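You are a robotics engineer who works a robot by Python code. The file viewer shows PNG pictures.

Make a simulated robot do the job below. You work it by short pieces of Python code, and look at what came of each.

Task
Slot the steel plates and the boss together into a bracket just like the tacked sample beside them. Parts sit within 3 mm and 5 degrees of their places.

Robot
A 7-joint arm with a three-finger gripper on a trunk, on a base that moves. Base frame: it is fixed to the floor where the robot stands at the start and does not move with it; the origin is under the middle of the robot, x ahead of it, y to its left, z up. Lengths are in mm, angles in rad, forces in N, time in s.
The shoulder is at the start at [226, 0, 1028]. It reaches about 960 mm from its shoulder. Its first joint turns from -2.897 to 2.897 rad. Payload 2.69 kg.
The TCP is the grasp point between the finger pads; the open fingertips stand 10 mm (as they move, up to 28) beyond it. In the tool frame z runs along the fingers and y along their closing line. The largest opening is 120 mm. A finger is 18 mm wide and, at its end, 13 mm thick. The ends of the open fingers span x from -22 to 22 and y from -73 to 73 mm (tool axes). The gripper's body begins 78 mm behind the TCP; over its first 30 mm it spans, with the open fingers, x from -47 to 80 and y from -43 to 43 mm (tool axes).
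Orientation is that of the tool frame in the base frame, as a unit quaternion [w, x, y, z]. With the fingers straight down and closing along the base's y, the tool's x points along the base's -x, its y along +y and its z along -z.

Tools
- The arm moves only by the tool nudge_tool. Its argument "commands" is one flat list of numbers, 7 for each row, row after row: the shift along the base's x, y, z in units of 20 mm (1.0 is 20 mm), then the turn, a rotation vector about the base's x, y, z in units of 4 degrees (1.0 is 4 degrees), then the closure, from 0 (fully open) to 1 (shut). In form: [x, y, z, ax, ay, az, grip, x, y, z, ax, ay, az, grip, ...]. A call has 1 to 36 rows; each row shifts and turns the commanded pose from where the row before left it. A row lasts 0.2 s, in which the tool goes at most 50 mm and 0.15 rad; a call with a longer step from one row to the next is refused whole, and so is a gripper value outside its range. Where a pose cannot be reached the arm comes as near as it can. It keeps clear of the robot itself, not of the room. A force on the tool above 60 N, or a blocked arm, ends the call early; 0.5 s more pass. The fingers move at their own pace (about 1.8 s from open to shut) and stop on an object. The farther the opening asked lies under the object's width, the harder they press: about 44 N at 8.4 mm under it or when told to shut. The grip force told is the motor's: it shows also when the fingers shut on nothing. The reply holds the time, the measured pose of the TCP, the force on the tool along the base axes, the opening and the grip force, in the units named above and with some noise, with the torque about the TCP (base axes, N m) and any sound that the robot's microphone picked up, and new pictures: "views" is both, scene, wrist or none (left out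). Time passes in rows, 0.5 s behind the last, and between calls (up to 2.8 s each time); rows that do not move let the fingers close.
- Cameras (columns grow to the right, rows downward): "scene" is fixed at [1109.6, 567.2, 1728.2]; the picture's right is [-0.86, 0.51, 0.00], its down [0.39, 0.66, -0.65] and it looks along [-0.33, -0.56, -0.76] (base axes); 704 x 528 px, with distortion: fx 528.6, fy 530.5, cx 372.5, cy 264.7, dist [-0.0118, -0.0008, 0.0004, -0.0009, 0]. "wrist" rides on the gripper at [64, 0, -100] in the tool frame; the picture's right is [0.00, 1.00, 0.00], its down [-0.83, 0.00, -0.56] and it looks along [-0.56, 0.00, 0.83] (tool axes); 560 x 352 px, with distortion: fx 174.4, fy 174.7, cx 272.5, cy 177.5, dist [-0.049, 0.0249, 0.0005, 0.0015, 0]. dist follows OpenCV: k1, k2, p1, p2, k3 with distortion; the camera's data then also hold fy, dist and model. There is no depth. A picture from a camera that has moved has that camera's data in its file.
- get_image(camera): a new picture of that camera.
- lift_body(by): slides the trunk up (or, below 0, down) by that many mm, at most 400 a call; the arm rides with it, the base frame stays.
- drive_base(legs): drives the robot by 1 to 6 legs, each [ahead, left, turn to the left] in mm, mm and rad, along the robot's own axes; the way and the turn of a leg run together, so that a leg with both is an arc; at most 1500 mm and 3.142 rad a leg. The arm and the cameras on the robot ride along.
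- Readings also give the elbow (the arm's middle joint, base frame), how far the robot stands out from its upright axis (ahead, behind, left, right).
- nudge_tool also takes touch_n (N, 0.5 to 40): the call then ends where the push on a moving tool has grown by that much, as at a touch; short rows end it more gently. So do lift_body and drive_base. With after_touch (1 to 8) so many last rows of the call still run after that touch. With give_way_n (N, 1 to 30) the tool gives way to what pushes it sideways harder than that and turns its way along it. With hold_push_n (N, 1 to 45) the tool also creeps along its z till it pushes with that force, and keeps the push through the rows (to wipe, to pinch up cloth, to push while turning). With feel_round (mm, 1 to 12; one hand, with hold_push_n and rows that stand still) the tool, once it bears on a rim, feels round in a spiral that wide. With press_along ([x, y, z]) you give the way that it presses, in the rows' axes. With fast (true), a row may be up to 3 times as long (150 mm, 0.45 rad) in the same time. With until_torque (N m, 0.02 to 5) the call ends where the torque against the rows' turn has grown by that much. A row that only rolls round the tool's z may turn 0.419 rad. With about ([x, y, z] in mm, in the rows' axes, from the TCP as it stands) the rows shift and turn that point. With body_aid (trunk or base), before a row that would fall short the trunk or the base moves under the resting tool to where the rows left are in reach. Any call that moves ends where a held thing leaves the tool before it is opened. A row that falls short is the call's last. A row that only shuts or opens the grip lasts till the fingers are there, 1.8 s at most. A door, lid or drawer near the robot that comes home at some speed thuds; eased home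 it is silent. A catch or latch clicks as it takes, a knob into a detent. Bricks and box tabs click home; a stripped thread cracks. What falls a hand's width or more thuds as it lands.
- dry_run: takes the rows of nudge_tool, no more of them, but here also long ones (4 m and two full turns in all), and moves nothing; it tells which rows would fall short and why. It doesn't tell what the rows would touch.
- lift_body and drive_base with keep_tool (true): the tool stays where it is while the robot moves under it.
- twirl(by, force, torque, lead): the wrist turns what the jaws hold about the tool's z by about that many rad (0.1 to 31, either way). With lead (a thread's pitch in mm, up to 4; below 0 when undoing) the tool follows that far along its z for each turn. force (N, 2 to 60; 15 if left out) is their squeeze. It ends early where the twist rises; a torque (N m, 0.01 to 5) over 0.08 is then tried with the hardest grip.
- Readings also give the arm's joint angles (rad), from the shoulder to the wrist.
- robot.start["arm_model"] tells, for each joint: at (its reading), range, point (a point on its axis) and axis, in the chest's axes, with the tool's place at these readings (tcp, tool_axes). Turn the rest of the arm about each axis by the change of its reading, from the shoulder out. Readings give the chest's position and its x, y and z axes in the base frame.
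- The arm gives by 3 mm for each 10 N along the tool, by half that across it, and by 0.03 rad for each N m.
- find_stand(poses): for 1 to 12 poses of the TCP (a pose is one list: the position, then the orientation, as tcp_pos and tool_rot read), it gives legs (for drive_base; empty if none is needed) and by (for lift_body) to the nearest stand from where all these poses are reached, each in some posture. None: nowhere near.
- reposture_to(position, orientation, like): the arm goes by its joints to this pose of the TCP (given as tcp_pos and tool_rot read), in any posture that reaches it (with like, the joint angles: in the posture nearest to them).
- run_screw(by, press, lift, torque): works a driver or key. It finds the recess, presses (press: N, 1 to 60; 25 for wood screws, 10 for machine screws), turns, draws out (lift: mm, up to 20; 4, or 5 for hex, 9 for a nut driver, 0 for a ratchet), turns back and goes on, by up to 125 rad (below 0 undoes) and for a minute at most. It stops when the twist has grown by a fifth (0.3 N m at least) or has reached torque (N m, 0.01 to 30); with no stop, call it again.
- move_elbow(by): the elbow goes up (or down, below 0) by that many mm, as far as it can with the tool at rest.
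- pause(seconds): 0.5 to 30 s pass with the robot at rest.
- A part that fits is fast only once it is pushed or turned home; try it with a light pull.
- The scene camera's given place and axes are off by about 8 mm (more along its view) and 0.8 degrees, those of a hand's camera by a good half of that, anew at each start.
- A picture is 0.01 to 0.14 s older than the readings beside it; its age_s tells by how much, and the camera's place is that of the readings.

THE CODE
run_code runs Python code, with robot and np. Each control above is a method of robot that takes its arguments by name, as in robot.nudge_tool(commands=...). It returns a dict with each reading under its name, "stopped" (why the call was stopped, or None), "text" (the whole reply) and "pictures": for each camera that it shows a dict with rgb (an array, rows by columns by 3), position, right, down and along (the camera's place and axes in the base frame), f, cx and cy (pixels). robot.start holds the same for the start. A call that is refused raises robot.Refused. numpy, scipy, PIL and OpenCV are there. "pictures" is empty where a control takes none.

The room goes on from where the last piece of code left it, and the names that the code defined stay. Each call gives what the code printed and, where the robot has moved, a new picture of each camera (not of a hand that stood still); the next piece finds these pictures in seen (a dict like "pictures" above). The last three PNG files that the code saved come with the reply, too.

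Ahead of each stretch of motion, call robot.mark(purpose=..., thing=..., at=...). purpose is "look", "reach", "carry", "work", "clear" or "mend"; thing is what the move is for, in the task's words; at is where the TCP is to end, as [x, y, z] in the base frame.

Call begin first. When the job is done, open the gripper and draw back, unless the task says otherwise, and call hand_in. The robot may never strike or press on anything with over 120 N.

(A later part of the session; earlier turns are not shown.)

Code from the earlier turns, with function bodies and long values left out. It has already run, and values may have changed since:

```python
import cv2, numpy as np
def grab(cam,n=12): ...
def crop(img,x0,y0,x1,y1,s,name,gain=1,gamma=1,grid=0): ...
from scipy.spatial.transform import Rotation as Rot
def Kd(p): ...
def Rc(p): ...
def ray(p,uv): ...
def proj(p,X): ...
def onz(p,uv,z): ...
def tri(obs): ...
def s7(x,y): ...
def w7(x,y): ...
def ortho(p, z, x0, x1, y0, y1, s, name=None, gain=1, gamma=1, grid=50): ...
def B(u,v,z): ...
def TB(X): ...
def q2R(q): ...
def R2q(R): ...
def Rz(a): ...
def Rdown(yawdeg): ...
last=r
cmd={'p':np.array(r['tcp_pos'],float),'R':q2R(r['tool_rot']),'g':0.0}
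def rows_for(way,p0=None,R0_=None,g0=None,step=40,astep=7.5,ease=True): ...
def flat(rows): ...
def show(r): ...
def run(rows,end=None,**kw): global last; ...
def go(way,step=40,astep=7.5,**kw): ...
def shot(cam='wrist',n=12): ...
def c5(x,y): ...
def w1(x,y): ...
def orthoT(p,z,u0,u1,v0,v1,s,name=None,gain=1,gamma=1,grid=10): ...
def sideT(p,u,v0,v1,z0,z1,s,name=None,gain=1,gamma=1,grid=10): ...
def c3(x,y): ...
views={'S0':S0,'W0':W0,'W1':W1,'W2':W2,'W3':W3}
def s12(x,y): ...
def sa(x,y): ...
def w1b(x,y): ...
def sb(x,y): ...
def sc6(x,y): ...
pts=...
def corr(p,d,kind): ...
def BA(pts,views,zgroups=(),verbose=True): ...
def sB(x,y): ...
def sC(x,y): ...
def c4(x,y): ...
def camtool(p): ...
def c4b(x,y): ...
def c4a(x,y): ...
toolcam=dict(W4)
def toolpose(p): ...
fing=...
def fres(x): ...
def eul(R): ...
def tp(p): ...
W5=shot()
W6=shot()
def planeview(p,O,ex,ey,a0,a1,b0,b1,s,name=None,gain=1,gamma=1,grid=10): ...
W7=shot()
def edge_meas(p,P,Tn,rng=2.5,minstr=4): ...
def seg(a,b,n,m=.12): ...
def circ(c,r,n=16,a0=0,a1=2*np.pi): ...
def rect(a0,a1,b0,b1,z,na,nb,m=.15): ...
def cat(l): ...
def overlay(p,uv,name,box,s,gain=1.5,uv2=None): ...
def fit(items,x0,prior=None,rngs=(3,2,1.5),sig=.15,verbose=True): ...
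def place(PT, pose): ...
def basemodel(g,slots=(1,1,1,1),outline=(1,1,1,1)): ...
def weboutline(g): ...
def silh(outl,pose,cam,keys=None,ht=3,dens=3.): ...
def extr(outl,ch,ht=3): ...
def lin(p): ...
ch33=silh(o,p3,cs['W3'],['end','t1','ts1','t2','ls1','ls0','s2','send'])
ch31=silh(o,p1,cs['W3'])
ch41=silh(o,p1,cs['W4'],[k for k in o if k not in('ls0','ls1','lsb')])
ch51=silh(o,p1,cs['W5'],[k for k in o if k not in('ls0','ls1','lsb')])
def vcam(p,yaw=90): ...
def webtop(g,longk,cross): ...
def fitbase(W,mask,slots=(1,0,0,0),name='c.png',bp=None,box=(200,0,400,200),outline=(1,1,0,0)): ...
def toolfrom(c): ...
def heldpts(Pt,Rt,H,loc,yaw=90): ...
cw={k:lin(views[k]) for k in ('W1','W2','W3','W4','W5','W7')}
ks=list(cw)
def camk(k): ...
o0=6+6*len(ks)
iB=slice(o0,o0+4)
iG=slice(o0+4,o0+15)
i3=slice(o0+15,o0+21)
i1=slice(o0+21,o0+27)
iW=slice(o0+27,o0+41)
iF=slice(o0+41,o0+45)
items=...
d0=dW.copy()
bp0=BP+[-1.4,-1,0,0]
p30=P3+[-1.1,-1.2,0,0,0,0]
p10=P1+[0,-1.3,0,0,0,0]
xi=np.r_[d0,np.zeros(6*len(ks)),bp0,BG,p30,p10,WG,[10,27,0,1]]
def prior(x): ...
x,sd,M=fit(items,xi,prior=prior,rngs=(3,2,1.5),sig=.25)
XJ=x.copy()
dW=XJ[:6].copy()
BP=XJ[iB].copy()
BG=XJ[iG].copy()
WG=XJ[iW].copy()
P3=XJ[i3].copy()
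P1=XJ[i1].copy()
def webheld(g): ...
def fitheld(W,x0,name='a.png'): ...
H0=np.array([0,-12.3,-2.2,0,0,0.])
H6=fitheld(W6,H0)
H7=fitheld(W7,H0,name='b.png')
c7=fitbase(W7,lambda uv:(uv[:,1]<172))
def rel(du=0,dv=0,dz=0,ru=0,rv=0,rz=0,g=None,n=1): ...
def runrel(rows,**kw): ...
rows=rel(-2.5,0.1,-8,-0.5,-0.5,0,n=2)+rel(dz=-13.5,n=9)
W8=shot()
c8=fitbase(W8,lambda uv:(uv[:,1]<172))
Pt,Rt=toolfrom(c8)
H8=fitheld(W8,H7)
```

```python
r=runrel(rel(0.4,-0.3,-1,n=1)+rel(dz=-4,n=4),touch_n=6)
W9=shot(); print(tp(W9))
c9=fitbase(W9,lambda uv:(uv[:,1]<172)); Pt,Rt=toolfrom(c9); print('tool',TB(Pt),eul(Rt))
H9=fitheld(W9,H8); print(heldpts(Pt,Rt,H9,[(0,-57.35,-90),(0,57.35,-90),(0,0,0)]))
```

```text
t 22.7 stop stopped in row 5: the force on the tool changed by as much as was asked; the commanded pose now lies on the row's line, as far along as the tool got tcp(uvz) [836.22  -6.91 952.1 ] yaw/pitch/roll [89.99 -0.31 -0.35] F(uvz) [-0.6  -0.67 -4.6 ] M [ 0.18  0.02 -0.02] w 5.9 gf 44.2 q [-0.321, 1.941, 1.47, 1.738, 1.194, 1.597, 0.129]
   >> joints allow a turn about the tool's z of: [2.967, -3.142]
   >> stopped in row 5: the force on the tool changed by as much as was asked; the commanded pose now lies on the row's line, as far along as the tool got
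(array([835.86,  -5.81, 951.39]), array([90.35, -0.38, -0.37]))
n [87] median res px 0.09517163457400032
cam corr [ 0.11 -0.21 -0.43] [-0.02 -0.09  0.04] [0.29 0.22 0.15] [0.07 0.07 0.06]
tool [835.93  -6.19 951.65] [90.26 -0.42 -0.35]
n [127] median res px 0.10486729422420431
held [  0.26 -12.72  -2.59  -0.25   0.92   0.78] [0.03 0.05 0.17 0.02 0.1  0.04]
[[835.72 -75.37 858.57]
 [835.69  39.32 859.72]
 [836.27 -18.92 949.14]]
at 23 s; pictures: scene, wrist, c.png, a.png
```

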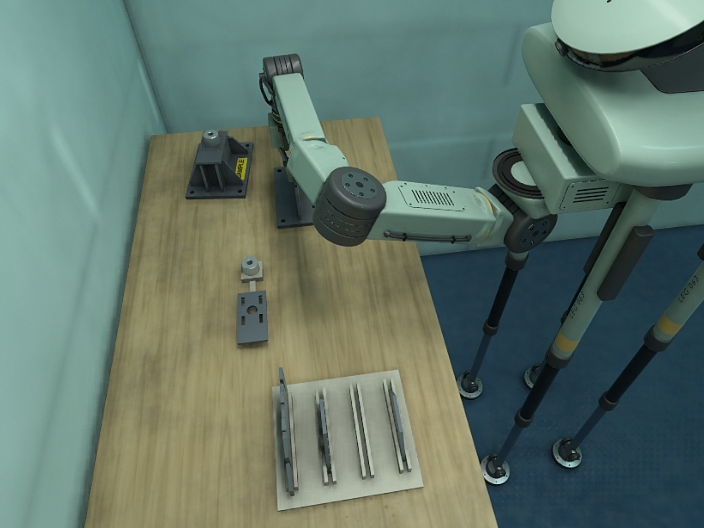

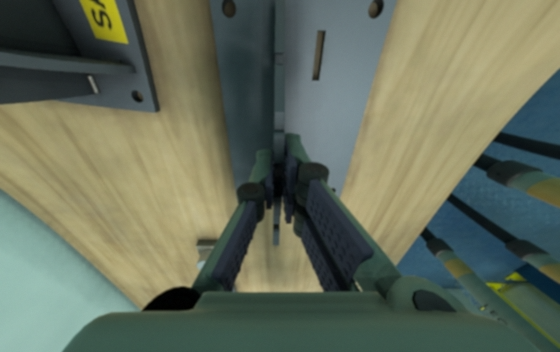

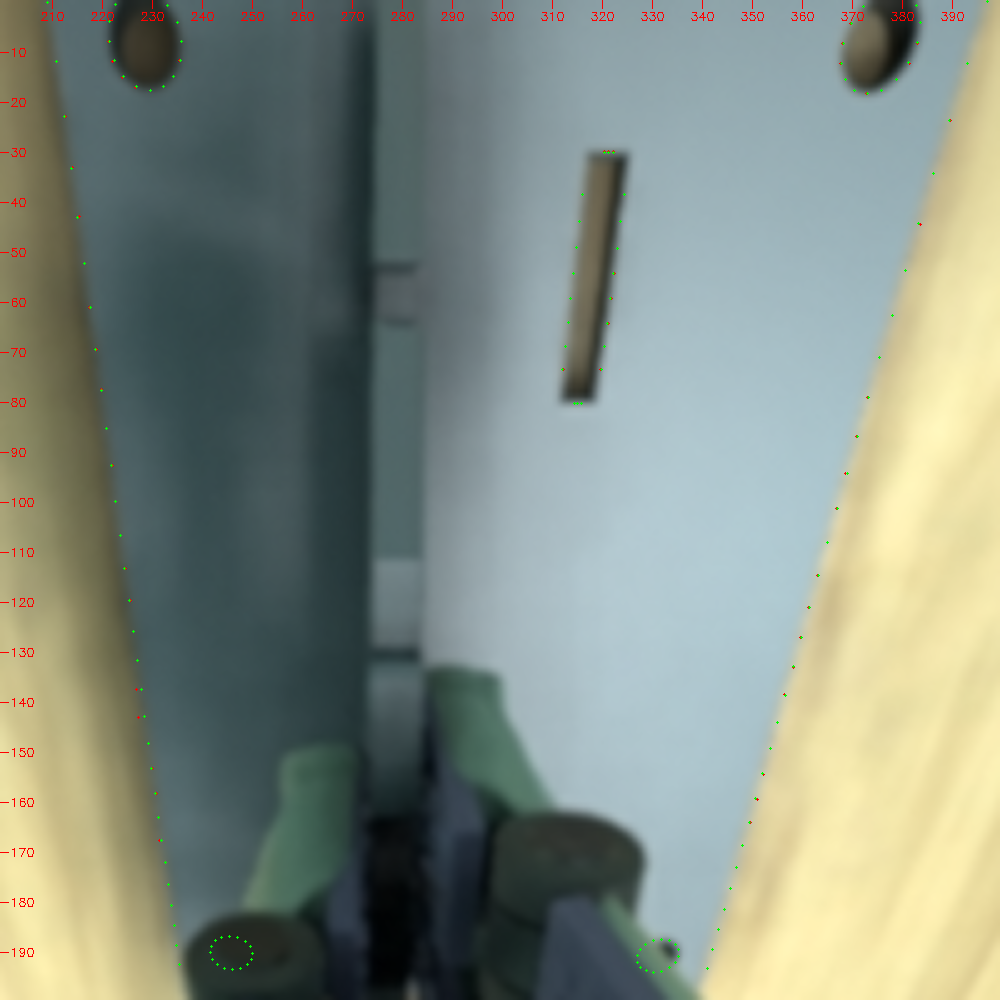

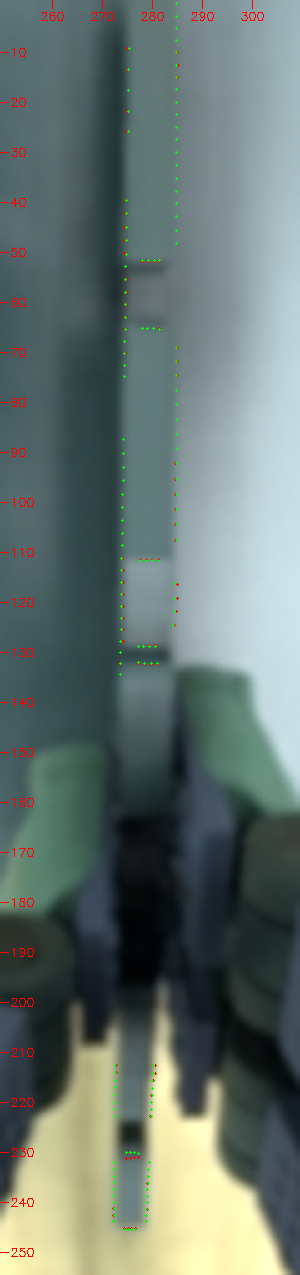

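```python
def resync(off=(1.5,0.3,1.7)):
    cmd['p']=(np.array(last['tcp_pos'])+toolpose(shot(n=1))[0])/2-B(*off)
resync()
p=TB(cmd['p']); print(p)
rows0=rel(g=0.80)
rows1,e1=rows_for([(B(p[0],p[1],1000),cmd['R'],0.76,25)],g0=.8)
rows2,e2=rows_for([(B(855,200,1020),Rdown(175),0.72),(B(889.5,520,1020),Rdown(258),0.72),(B(889.5,567,1004),Rdown(269.8),0.72,25)],*e1,astep=8.2)
print(len(rows0+rows1+rows2),robot.dry_run(commands=flat(rows0+rows1+rows2))['text'])
```

```text
[834.54  -6.66 950.05]
27 every row is in reach
at 23 s; pictures: scene, wrist
```

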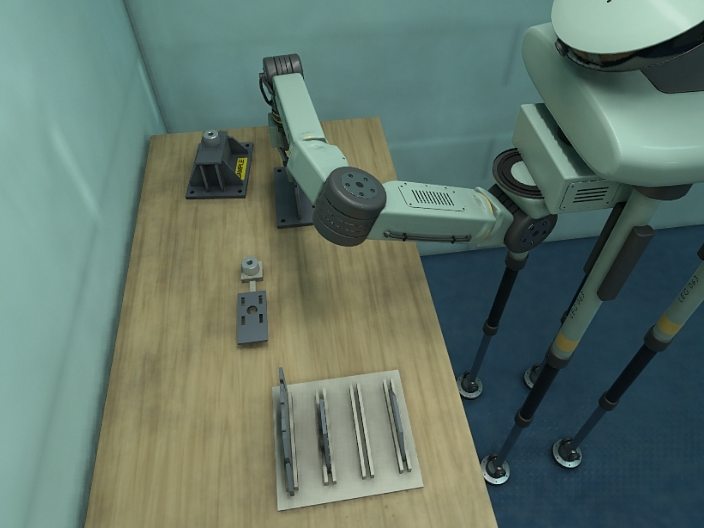

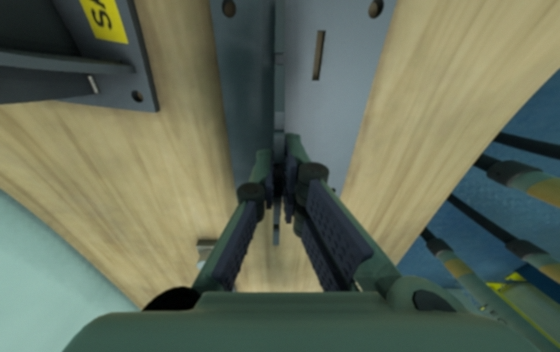

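```python
robot.mark(purpose="clear",thing="first web plate",at=list(e1[0]))
r=run(rows0+rows1,e1)
W10=shot(); print(tp(W10))
crop(W10['f32'],180,0,400,250,4,'a.png',gain=1.5,grid=10)
robot.mark(purpose="reach",thing="far web plate in the rack",at=list(B(891.5,568.7,956)))
r=run(rows2,e2)
W11=shot(); S11=shot('scene'); print(tp(W11))
crop(W11['f32'],180,0,480,250,4,'b.png',gain=1.3,grid=10)
crop(S11['f32'],265,130,350,235,8,'c.png',gain=1.6,grid=10)
```

```text
t 24.8 stop None tcp(uvz) [837.75  -5.34 998.4 ] yaw/pitch/roll [89.99 -0.57 -0.39] F(uvz) [-0.72  0.47 -0.4 ] M [ 0.   -0.01  0.02] w 28.8 gf 0.1 q [-0.305, 1.95, 1.37, 1.674, 1.178, 1.71, 0.136]
   >> joints allow a turn about the tool's z of: [2.967, -3.142]
(array([837.24,  -6.67, 998.7 ]), array([90.27, -0.59, -0.45]))
t 30.1 stop None tcp(uvz) [ 893.13  564.84 1004.1 ] yaw/pitch/roll [-90.1   -0.06   0.09] F(uvz) [-0.05  0.41  0.5 ] M [-0.02 -0.01 -0.03] w 34.0 gf 0.2 q [-1.337, 1.988, 1.482, 1.443, 1.166, 1.703, -1.719]
   >> joints allow a turn about the tool's z of: [4.712, -0.524]
(array([ 893.33,  565.49, 1003.27]), array([-89.85,   0.  ,   0.03]))
at 30 s; pictures: scene, wrist, a.png, b.png, c.png
```

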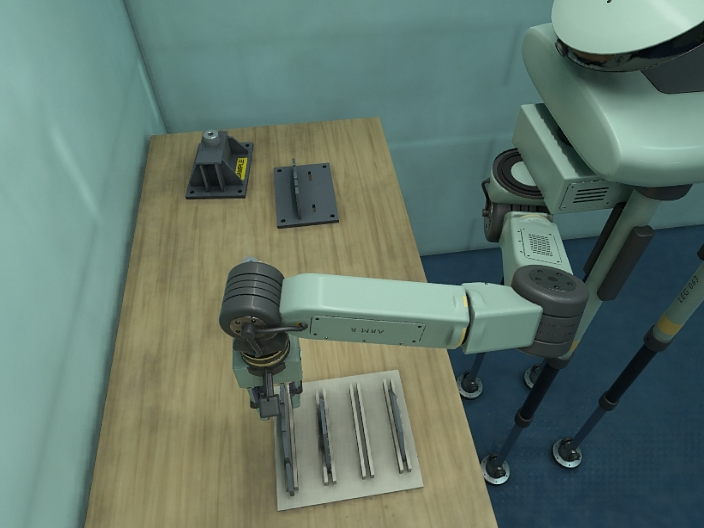

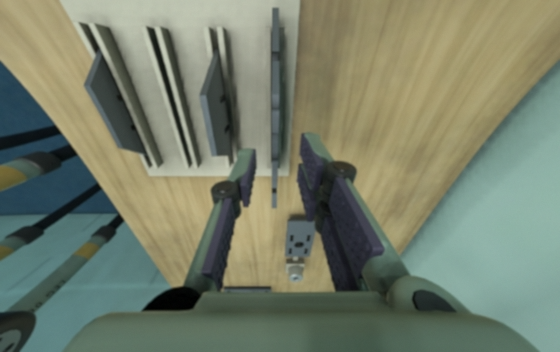

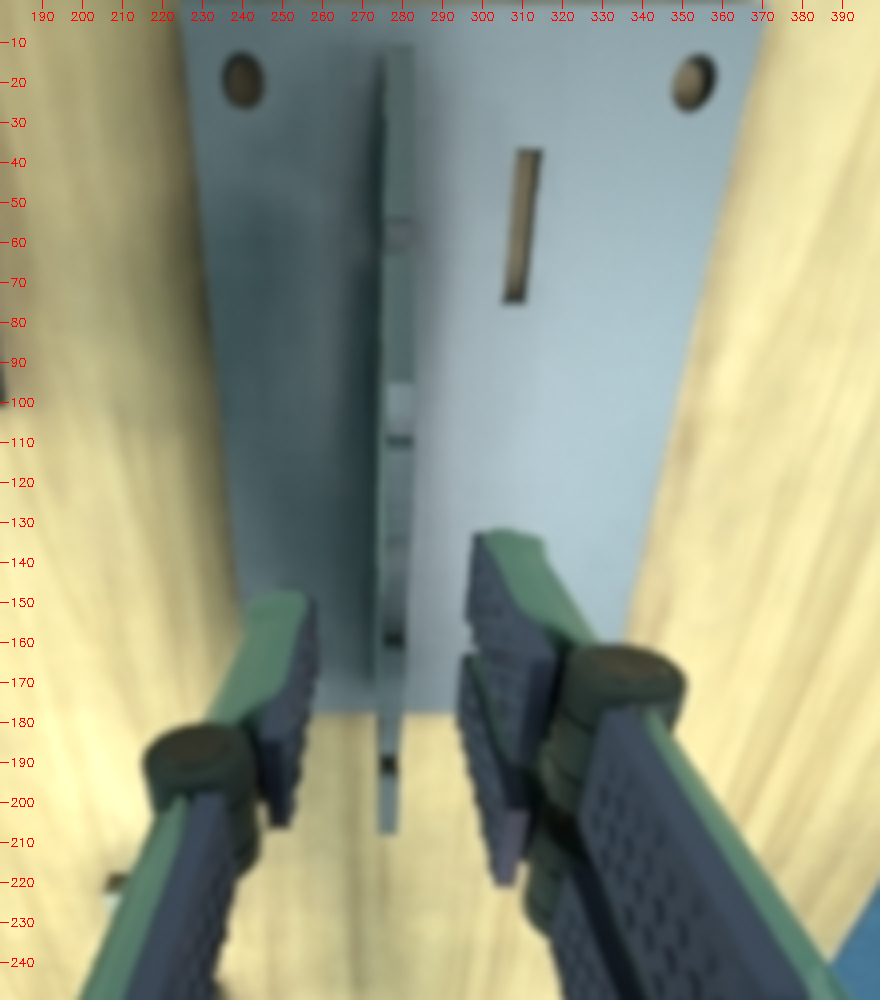

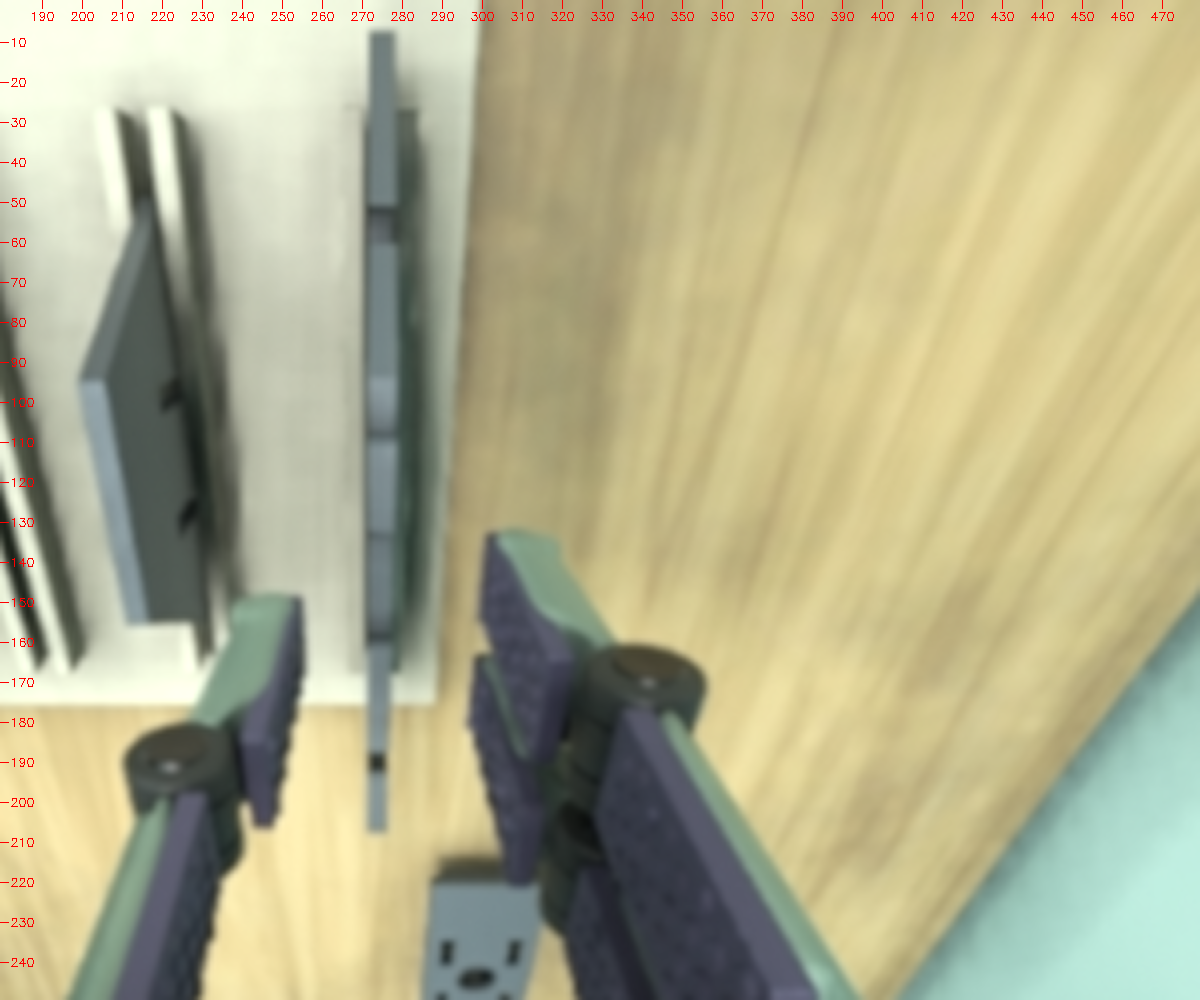

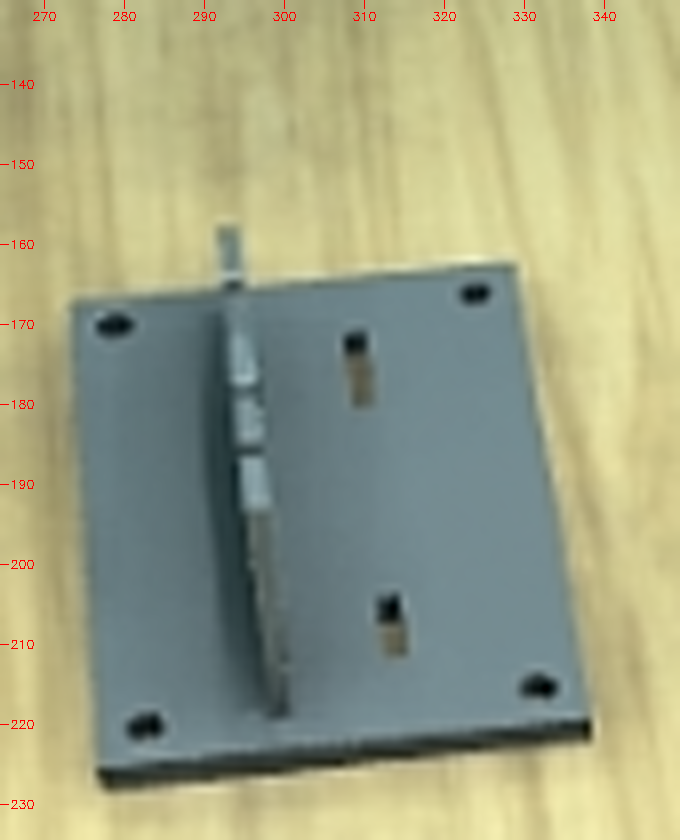

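```python
views['W10']=W10; views['W11']=W11
c11=lin(corr(W11,dW,0)); mdl=webtop(WG,('t1','t2','t4','s1','s2','at','bt'),(('t1',0),('t1',1),('s1',1),('s2',0),('s2',1),('t4',1),('bt',1)))
x,sd,M=fit([(lambda x:c11,lambda x:place(mdl,x),None)],P1,prior=lambda x:(x-P1)/[2,2,1,.5,.1,.3])
print(x,P1)
overlay(W11,M[0][0][M[0][2]],'a.png',(250,0,310,220),5,uv2=proj(c11,place(mdl,x)[0]))
cur=(tp(W11)[0]+TB(last['tcp_pos']))/2; print(cur)
```

```text
n [176] median res px 0.2490490946897555
[891.18 580.14 954.36 180.44  -0.07   0.78] [891.61 581.05 954.17 180.03   0.     0.19]
[ 893.23  565.16 1003.69]
at 30 s; pictures: a.png
```

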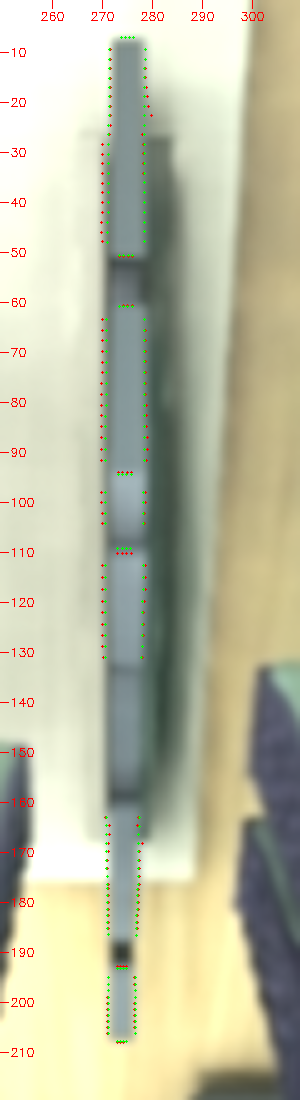

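```python
rows=rel(-2.3,2.5,-20,rz=0.15,g=0.8)+rel(0,0,-28.3,g=0.8,n=2)+rel(g=1.0)
r=runrel(rows)
W12=shot(); print(tp(W12)); views['W12']=W12
H12=fitheld(W12,np.array([0,-12.4,-2.4,0,0,0.]))
```

```text
t 32.0 stop None tcp(uvz) [889.83 569.66 953.8 ] yaw/pitch/roll [-90.01  -0.06   0.09] F(uvz) [0.37 0.15 0.  ] M [ 0.05 -0.02  0.01] w 6.0 gf 34.4 q [-1.365, 1.932, 1.529, 1.518, 1.213, 1.628, -1.74]
   >> joints allow a turn about the tool's z of: [4.712, -1.047]
(array([890.82, 568.98, 954.55]), array([-89.73,  -0.1 ,   0.14]))
n [127] median res px 0.14749876554421254
held [  0.43 -12.14  -0.98  -0.31   1.1    0.27] [0.03 0.07 0.17 0.02 0.09 0.04]
at 32 s; pictures: scene, wrist, a.png
```

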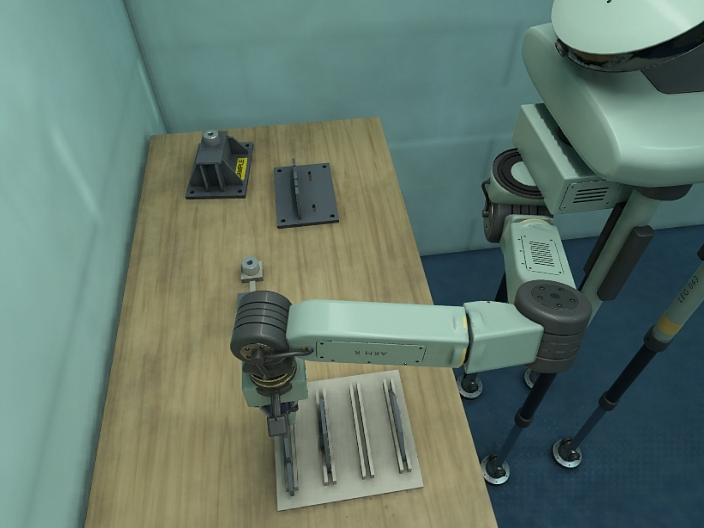

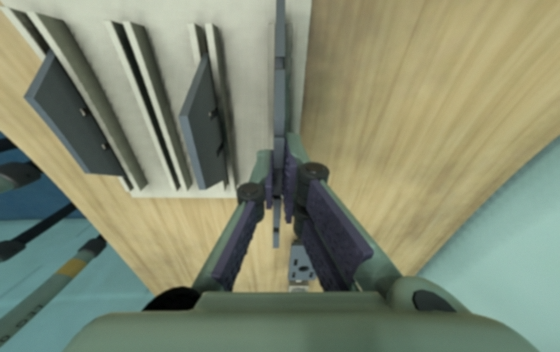

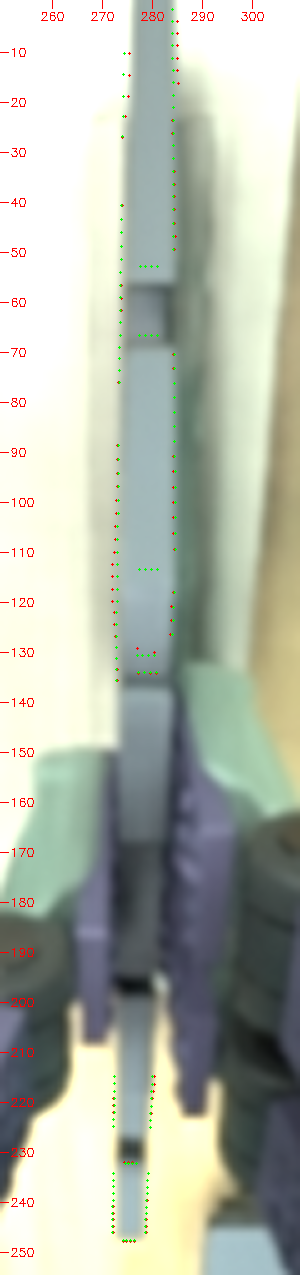

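```python
p=TB(cmd['p']); print(p)
way=[(B(p[0],p[1],985),cmd['R'],1,16),(B(p[0],p[1]-10,1040),cmd['R'],1,30),(B(875,500,1060),Rdown(255),1),(B(825,250,1060),Rdown(150),1),(B(801,70,1050),Rdown(92),1),(B(799.5,5,1000),Rdown(90),1,42),(B(799.5,-8,970),Rdown(90),1,20)]
rows,end=rows_for(way,astep=8.2); print(len(rows),robot.dry_run(commands=flat(rows))['text'])
robot.mark(purpose="carry",thing="web plate into the near slots of the base plate",at=list(B(801.5,-8,950)))
r=run(rows,end)
W13=shot(); print(tp(W13)); views['W13']=W13
H13=fitheld(W13,np.array([0.3,-10.6,-0.5,-0.2,.8,.3]))
c13=fitbase(W13,lambda uv:(uv[:,1]<172),slots=(0,0,0,0)); Pt,Rt=toolfrom(c13); print('tool',TB(Pt),eul(Rt))
print(heldpts(Pt,Rt,H13,[(0,-57.35,-90),(0,57.35,-90),(0,0,0)]))
print('slots',TB(place((np.array([(-17,-57.35,0),(-17,57.35,0.)]),np.zeros((2,3))),BP)[0]))
```

```text
[887.2 569.5 955.7]
31 every row is in reach
t 38.8 stop None tcp(uvz) [802.73  -7.84 970.7 ] yaw/pitch/roll [90.15 -0.16  0.03] F(uvz) [ 0.15 -0.37 -5.9 ] M [ 0.01 -0.04 -0.01] w 6.0 gf 43.6 q [-0.3, 1.841, 1.318, 1.805, 1.248, 1.745, 0.002]
   >> joints allow a turn about the tool's z of: [2.967, -3.142]
(array([803.2 ,  -6.71, 969.61]), array([90.5 , -0.13,  0.01]))
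n [139] median res px 0.11893406884276655
held [  0.35 -10.37  -1.08  -0.2    0.46   0.83] [0.02 0.04 0.11 0.02 0.06 0.04]
n [81] median res px 0.07932947380713214
cam corr [ 0.53 -0.44 -0.76] [ 0.05 -0.04 -0.02] [0.41 0.23 0.15] [0.07 0.08 0.07]
tool [802.77  -7.6  969.93] [90.49 -0.18 -0.04]
[[802.47 -74.66 878.44]
 [801.88  40.04 879.29]
 [803.21 -17.97 968.86]]
slots [[801.59 -76.13 869.33]
 [801.39  38.57 869.33]]
at 39 s; pictures: scene, wrist, a.png, c.png
```

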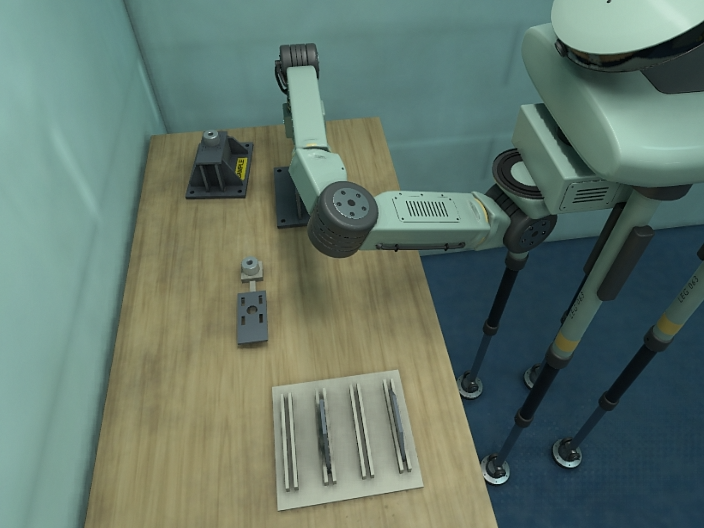

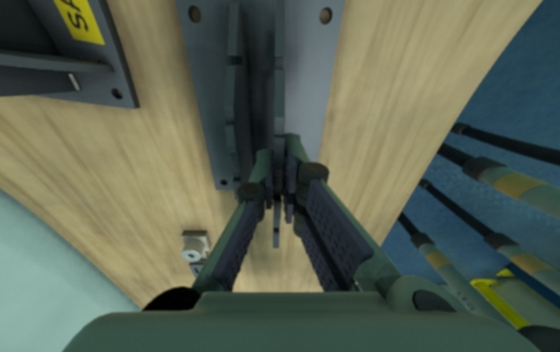

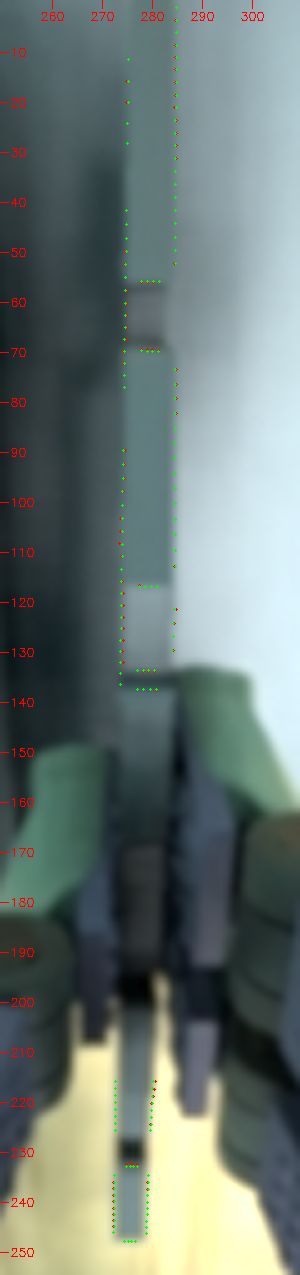

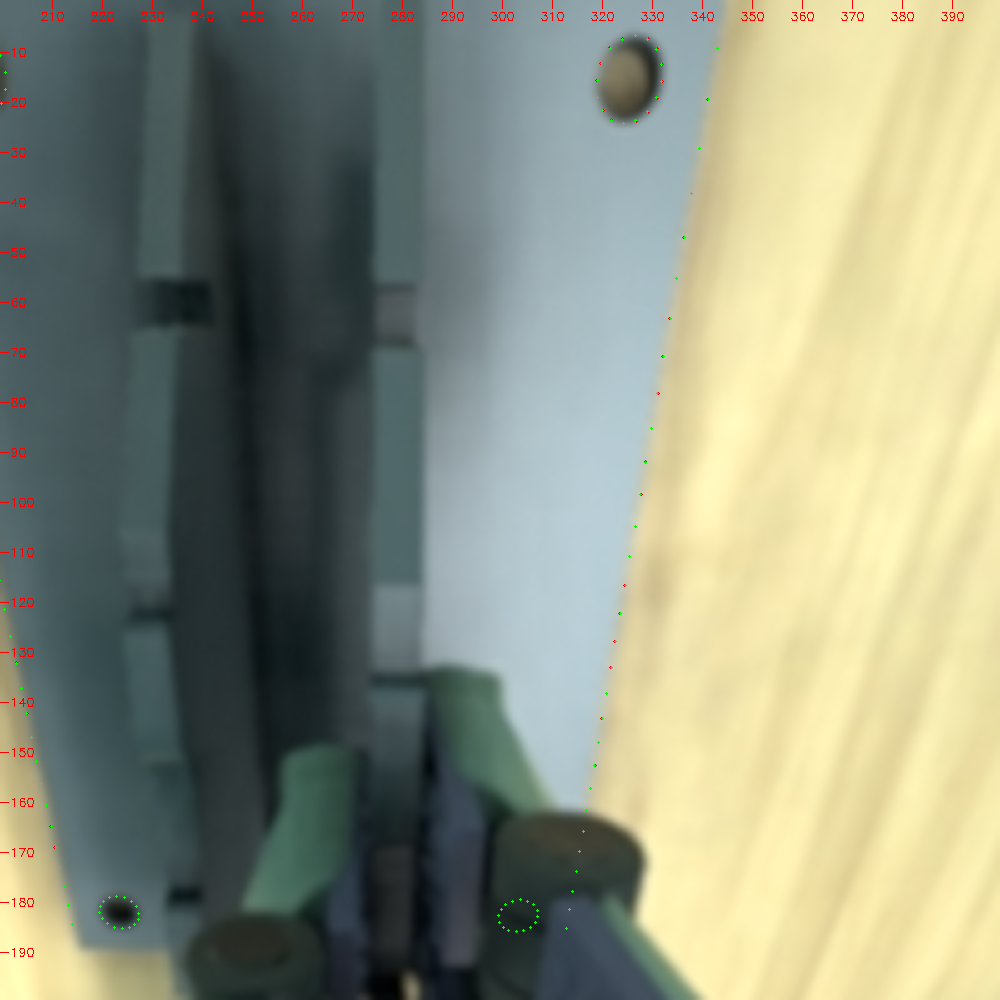

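```python
rows=rel(-0.9,-1.2,-5.5,0,-0.3,-0.2,n=2)+rel(dz=-16.5,n=11)
r=runrel(rows,touch_n=6)
W14=shot(); print(tp(W14))
c14=fitbase(W14,lambda uv:(uv[:,1]<160),slots=(0,0,0,0),box=(170,0,370,200)); Pt,Rt=toolfrom(c14); print('tool',TB(Pt),eul(Rt))
H14=fitheld(W14,H13); print(heldpts(Pt,Rt,H14,[(0,-57.35,-90),(0,57.35,-90),(0,0,0)]))
```

```text
t 41.7 stop None tcp(uvz) [801.04  -8.73 949.2 ] yaw/pitch/roll [89.9  -0.41 -0.  ] F(uvz) [ 1.15 -0.19 -3.5 ] M [-0.02 -0.04 -0.06] w 6.0 gf 44.2 q [-0.304, 1.817, 1.346, 1.838, 1.278, 1.714, -0.009]
   >> joints allow a turn about the tool's z of: [2.967, -3.142]
(array([801.26,  -8.72, 949.38]), array([90.31, -0.37, -0.19]))
n [69] median res px 0.11076883553903476
cam corr [ 0.47 -0.28 -0.16] [-0.12 -0.06  0.05] [0.41 0.24 0.16] [0.08 0.09 0.08]
tool [800.92  -8.84 949.5 ] [90.24 -0.39 -0.07]
n [126] median res px 0.10848748890782102
held [  0.2  -10.42  -0.83  -0.14   0.54   0.72] [0.03 0.04 0.11 0.03 0.06 0.04]
[[800.75 -75.88 858.22]
 [800.55  38.82 859.15]
 [801.16 -19.26 948.68]]
at 42 s; pictures: scene, wrist, c.png, a.png
```

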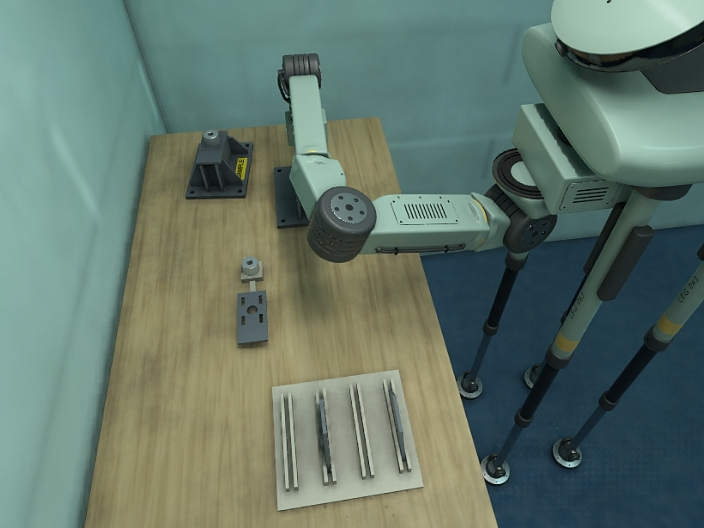

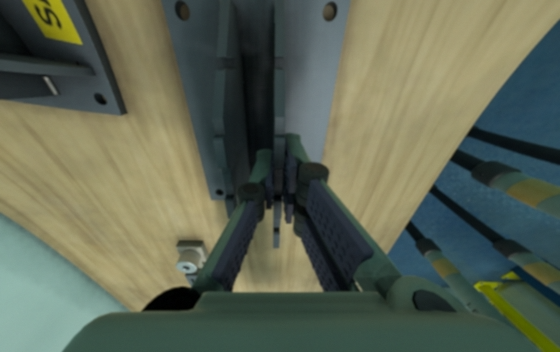

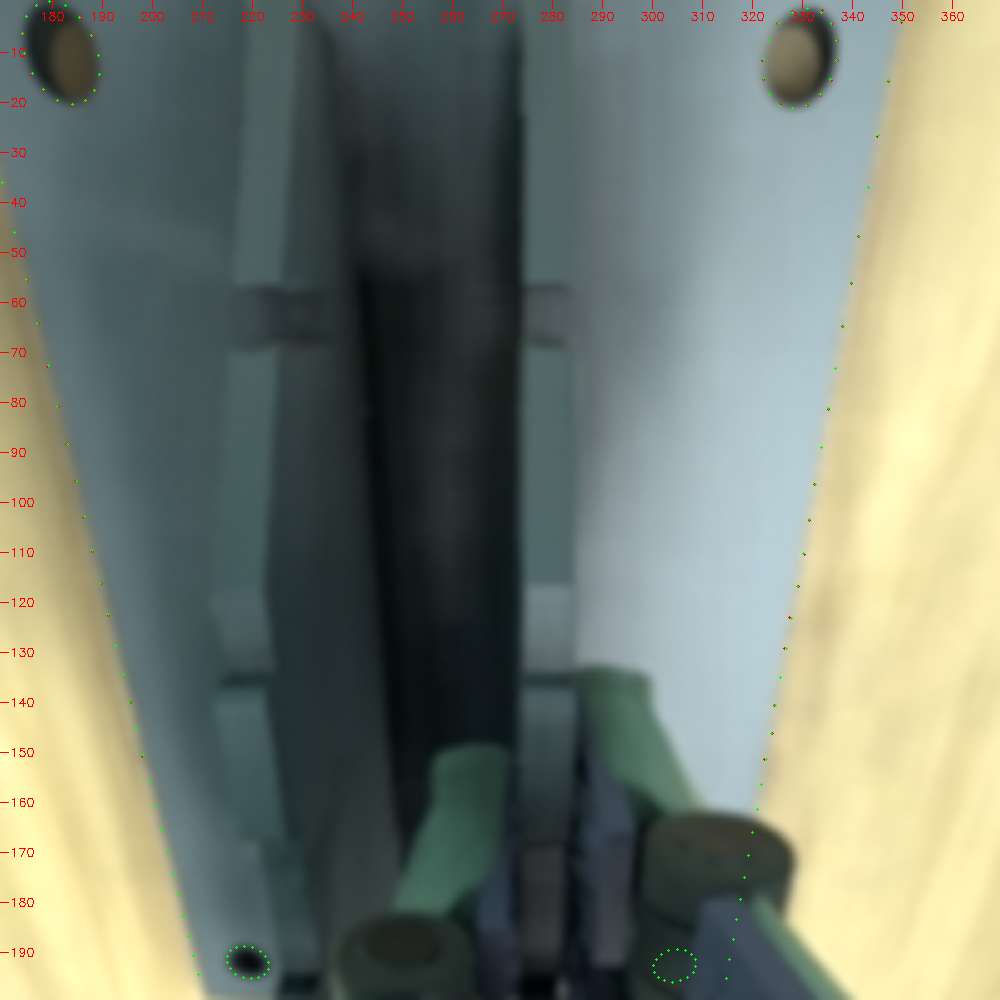

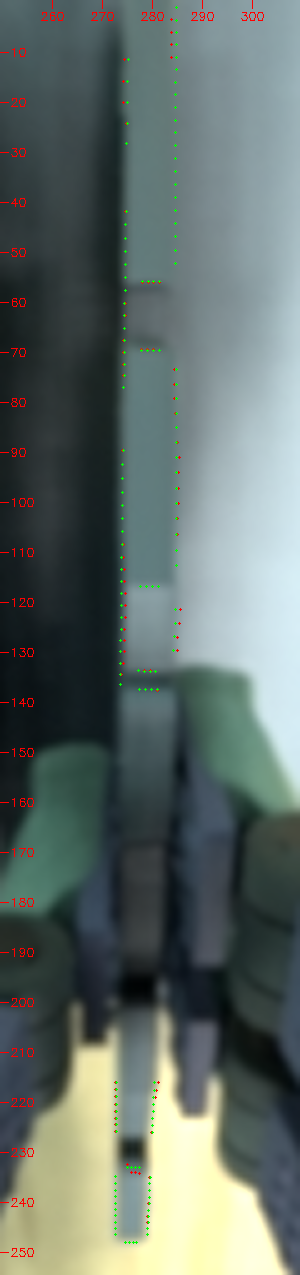

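```python
p=TB(cmd['p']); print(p)
rows0=rel(g=0.875)
rows1,e1=rows_for([(B(p[0],p[1],997),cmd['R'],0.875,25)],g0=.875)
rows2,e2=rows_for([(B(810,100,1012),Rdown(90),0.75,45),(B(827,530,1008),Rdown(90),0.75,48),(B(827.5,579.5,996),Rdown(89.9),0.75,26)],*e1,astep=8.2)
print(len(rows0+rows1+rows2),robot.dry_run(commands=flat(rows0+rows1+rows2))['text'])
robot.mark(purpose="clear",thing="second web plate",at=list(e1[0]))
r=run(rows0+rows1,e1)
W15=shot(); print(tp(W15)); views['W15']=W15
robot.mark(purpose="reach",thing="tall rib plate in the rack",at=list(B(830.5,580.7,961)))
r=run(rows2,e2)
W16=shot(); S16=shot('scene'); print(tp(W16)); views['W16']=W16
crop(W15['f32'],170,0,370,230,5,'a.png',gain=1.8,grid=10)
crop(W16['f32'],220,0,420,200,5,'b.png',gain=1.3,grid=10)
crop(S16['f32'],265,130,350,235,8,'c.png',gain=1.6,grid=10)
```

```text
[798.6  -9.2 948. ]
17 every row is in reach
t 42.9 stop None tcp(uvz) [799.48  -8.59 999.5 ] yaw/pitch/roll [89.9  -0.41 -0.  ] F(uvz) [0.28 0.65 0.1 ] M [ 0.01  0.03 -0.02] w 14.7 gf 0.1 q [-0.293, 1.881, 1.279, 1.772, 1.208, 1.778, 0.012]
   >> joints allow a turn about the tool's z of: [2.967, -3.142]
(array([801.48,  -8.44, 999.9 ]), array([90.21, -0.36, -0.18]))
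t 46.3 stop None tcp(uvz) [826.83 581.71 998.7 ] yaw/pitch/roll [89.99 -0.06  0.09] F(uvz) [-0.33  0.3   0.5 ] M [ 0.05 -0.   -0.01] w 30.3 gf 0.1 q [-1.517, 1.854, 1.3, 1.637, 1.264, 1.81, 1.377]
   >> joints allow a turn about the tool's z of: [1.571, -1.047]
(array([826.35, 581.6 , 998.34]), array([90.23, -0.04,  0.04]))
at 46 s; pictures: scene, wrist, a.png, b.png, c.png
```

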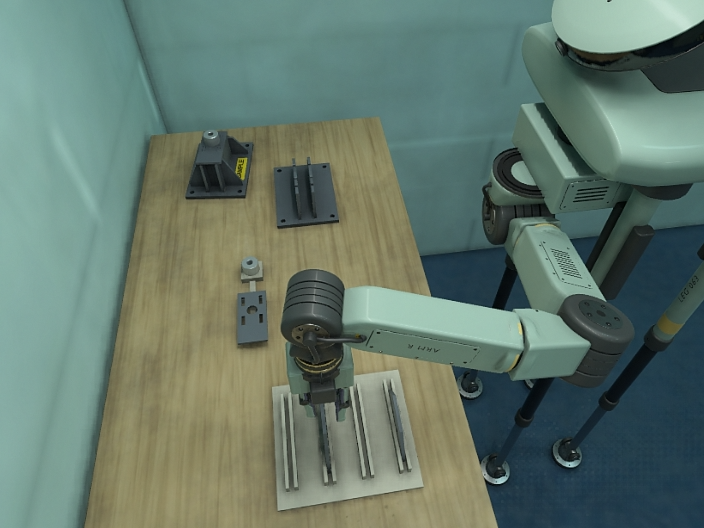

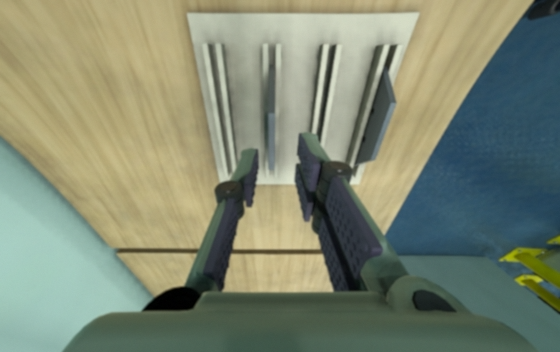

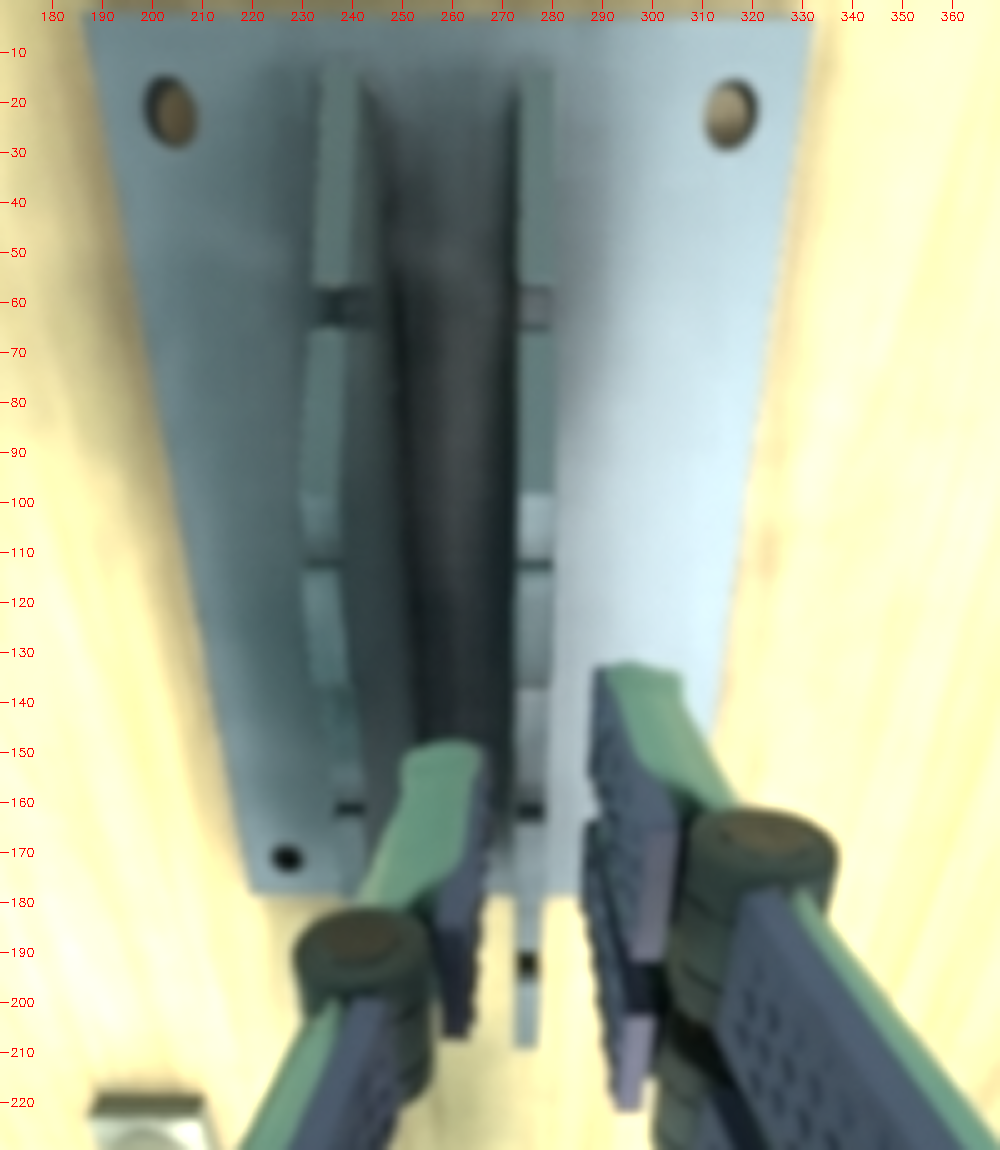

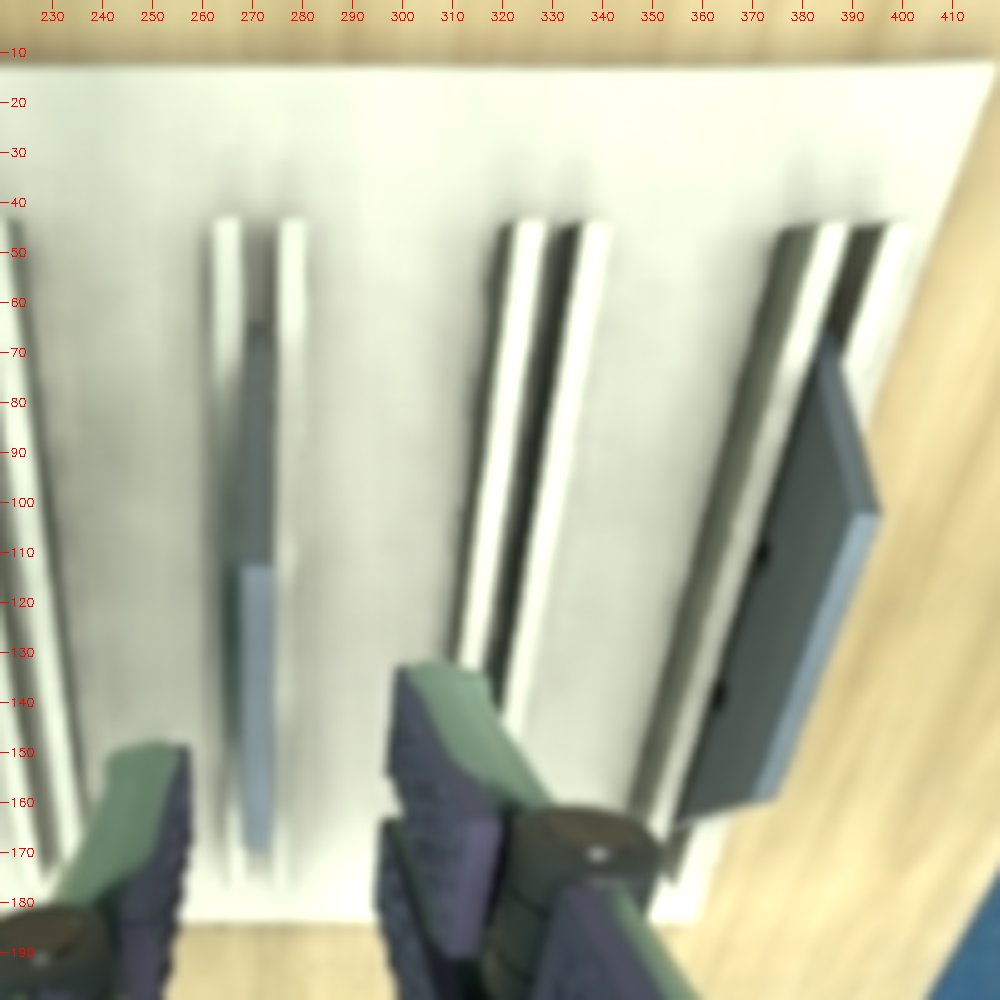

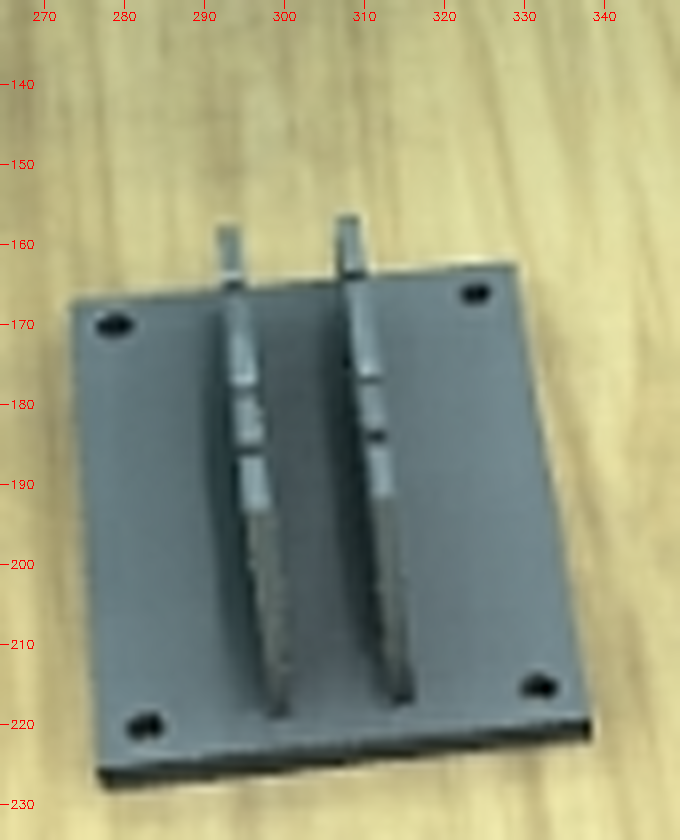

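```python
def riboutline(g):
    ht,hb,H,e=g   # z=0 at top
    return {'e+':((hb,-H),(hb,-H+e)),'s+':((hb,-H+e),(ht,0)),'top':((ht,0),(-ht,0)),'s-':((-ht,0),(-hb,-H+e)),'e-':((-hb,-H+e),(-hb,-H))}
def ribmodel(g,ch,zmin):
    P,Tn=extr(riboutline(g),ch); return P,Tn
vk=['W3','W4','W5','W11','W12','W16']
cv_={k:lin(corr(views[k],dW,0)) for k in vk}
GT=[28,60,80,12]; GL=[32,60,52,12]
pT=[831.2,580.7,945,0.2,0,0]; pL=[711.3,580.5,916.4,0.2,0,0]
def ribedges(g,pose,cam,both=False):
    o=riboutline(g); ch=silh(o,pose,cam,['s+','top','s-'])
    return ch
def ribmdl(g,ch,frac):
    o=riboutline(g); l=[]
    for k,(s_,n) in ch.items():
        p,q=np.array(o[k][0],float),np.array(o[k][1],float)
        if k=='s+': p=q+(p-q)*frac
        if k=='s-': q=p+(q-p)*frac
        l.append(seg((s_*3,)+tuple(p),(s_*3,)+tuple(q),14,.1))
    for b in (-1,1): l.append(seg((-3,b*g[0],0),(3,b*g[0],0),3,.35))
    return cat(l)
items=[];tags=[]
for i,k in enumerate(vk):
    for nm,G,pz,sl_p,sl_g,fr in (('T',GT,pT,slice(0,6),slice(12,16),.7),('L',GL,pL,slice(6,12),slice(16,20),.55)):
        if k=='W3' and nm=='T': fr=.35
        ch=ribedges(G,pz,cv_[k])
        items.append((lambda x,i=i,k=k:corr(cv_[k],x[20+6*i:26+6*i],0),lambda x,ch=ch,sl_p=sl_p,sl_g=sl_g,fr=fr:place(ribmdl(x[sl_g],ch,fr),x[sl_p]),None)); tags.append(k+nm)
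xi=np.r_[pT,pL,GT,GL,np.zeros(6*len(vk))]
def prior(x): return np.r_[(x-xi)[:20]/np.array([2,2,2,1,.05,.3]*2+[3,5,.01,.01]*2),x[20:]/np.tile([.45,.45,.45,.0012,.0012,.0012],len(vk))]
x,sd,M=fit(items,xi,prior=prior,rngs=(3,2.5,2,1.5),sig=.25)
print(x[:6],x[6:12],x[12:16],x[16:20]); print(x[20:].reshape(-1,6)*[1,1,1,57.3,57.3,57.3]); XR=x.copy()
c=items[8][0](x)
sideT(c,x[0]+3,500,660,855,955,6,'a.png',gain=1.5)
sideT(c,x[6]+3,500,660,855,955,6,'b.png',gain=1.5)
overlay(W12,np.vstack([M[i][0][M[i][2]] for i in(8,9)]),'c.png',(15,35,240,200),5,uv2=np.vstack([proj(c,items[i][1](x)[0]) for i in(8,9)]))
```

```text
n [45, 45, 48, 43, 48, 48, 48, 47, 44, 47, 39, 48] median res px 0.11822204368585995
[830.96 580.37 946.07  -0.    -0.03  -0.25] [712.1  580.4  916.01   0.16  -0.05   0.95] [27.7  61.37 80.   12.  ] [31.97 62.32 52.   12.  ]
[[-0.2   1.32 -0.02 -0.07 -0.01 -0.01]
 [ 0.06 -0.27 -0.42 -0.04  0.03  0.06]
 [ 0.38 -0.12  0.08 -0.1   0.06  0.01]
 [-1.33 -0.1   0.36  0.02  0.02  0.23]
 [ 0.32 -2.53 -2.76 -0.11  0.19 -0.52]
 [-0.12 -0.05  0.1  -0.12 -0.05  0.09]]
at 46 s; pictures: a.png, b.png, c.png
```

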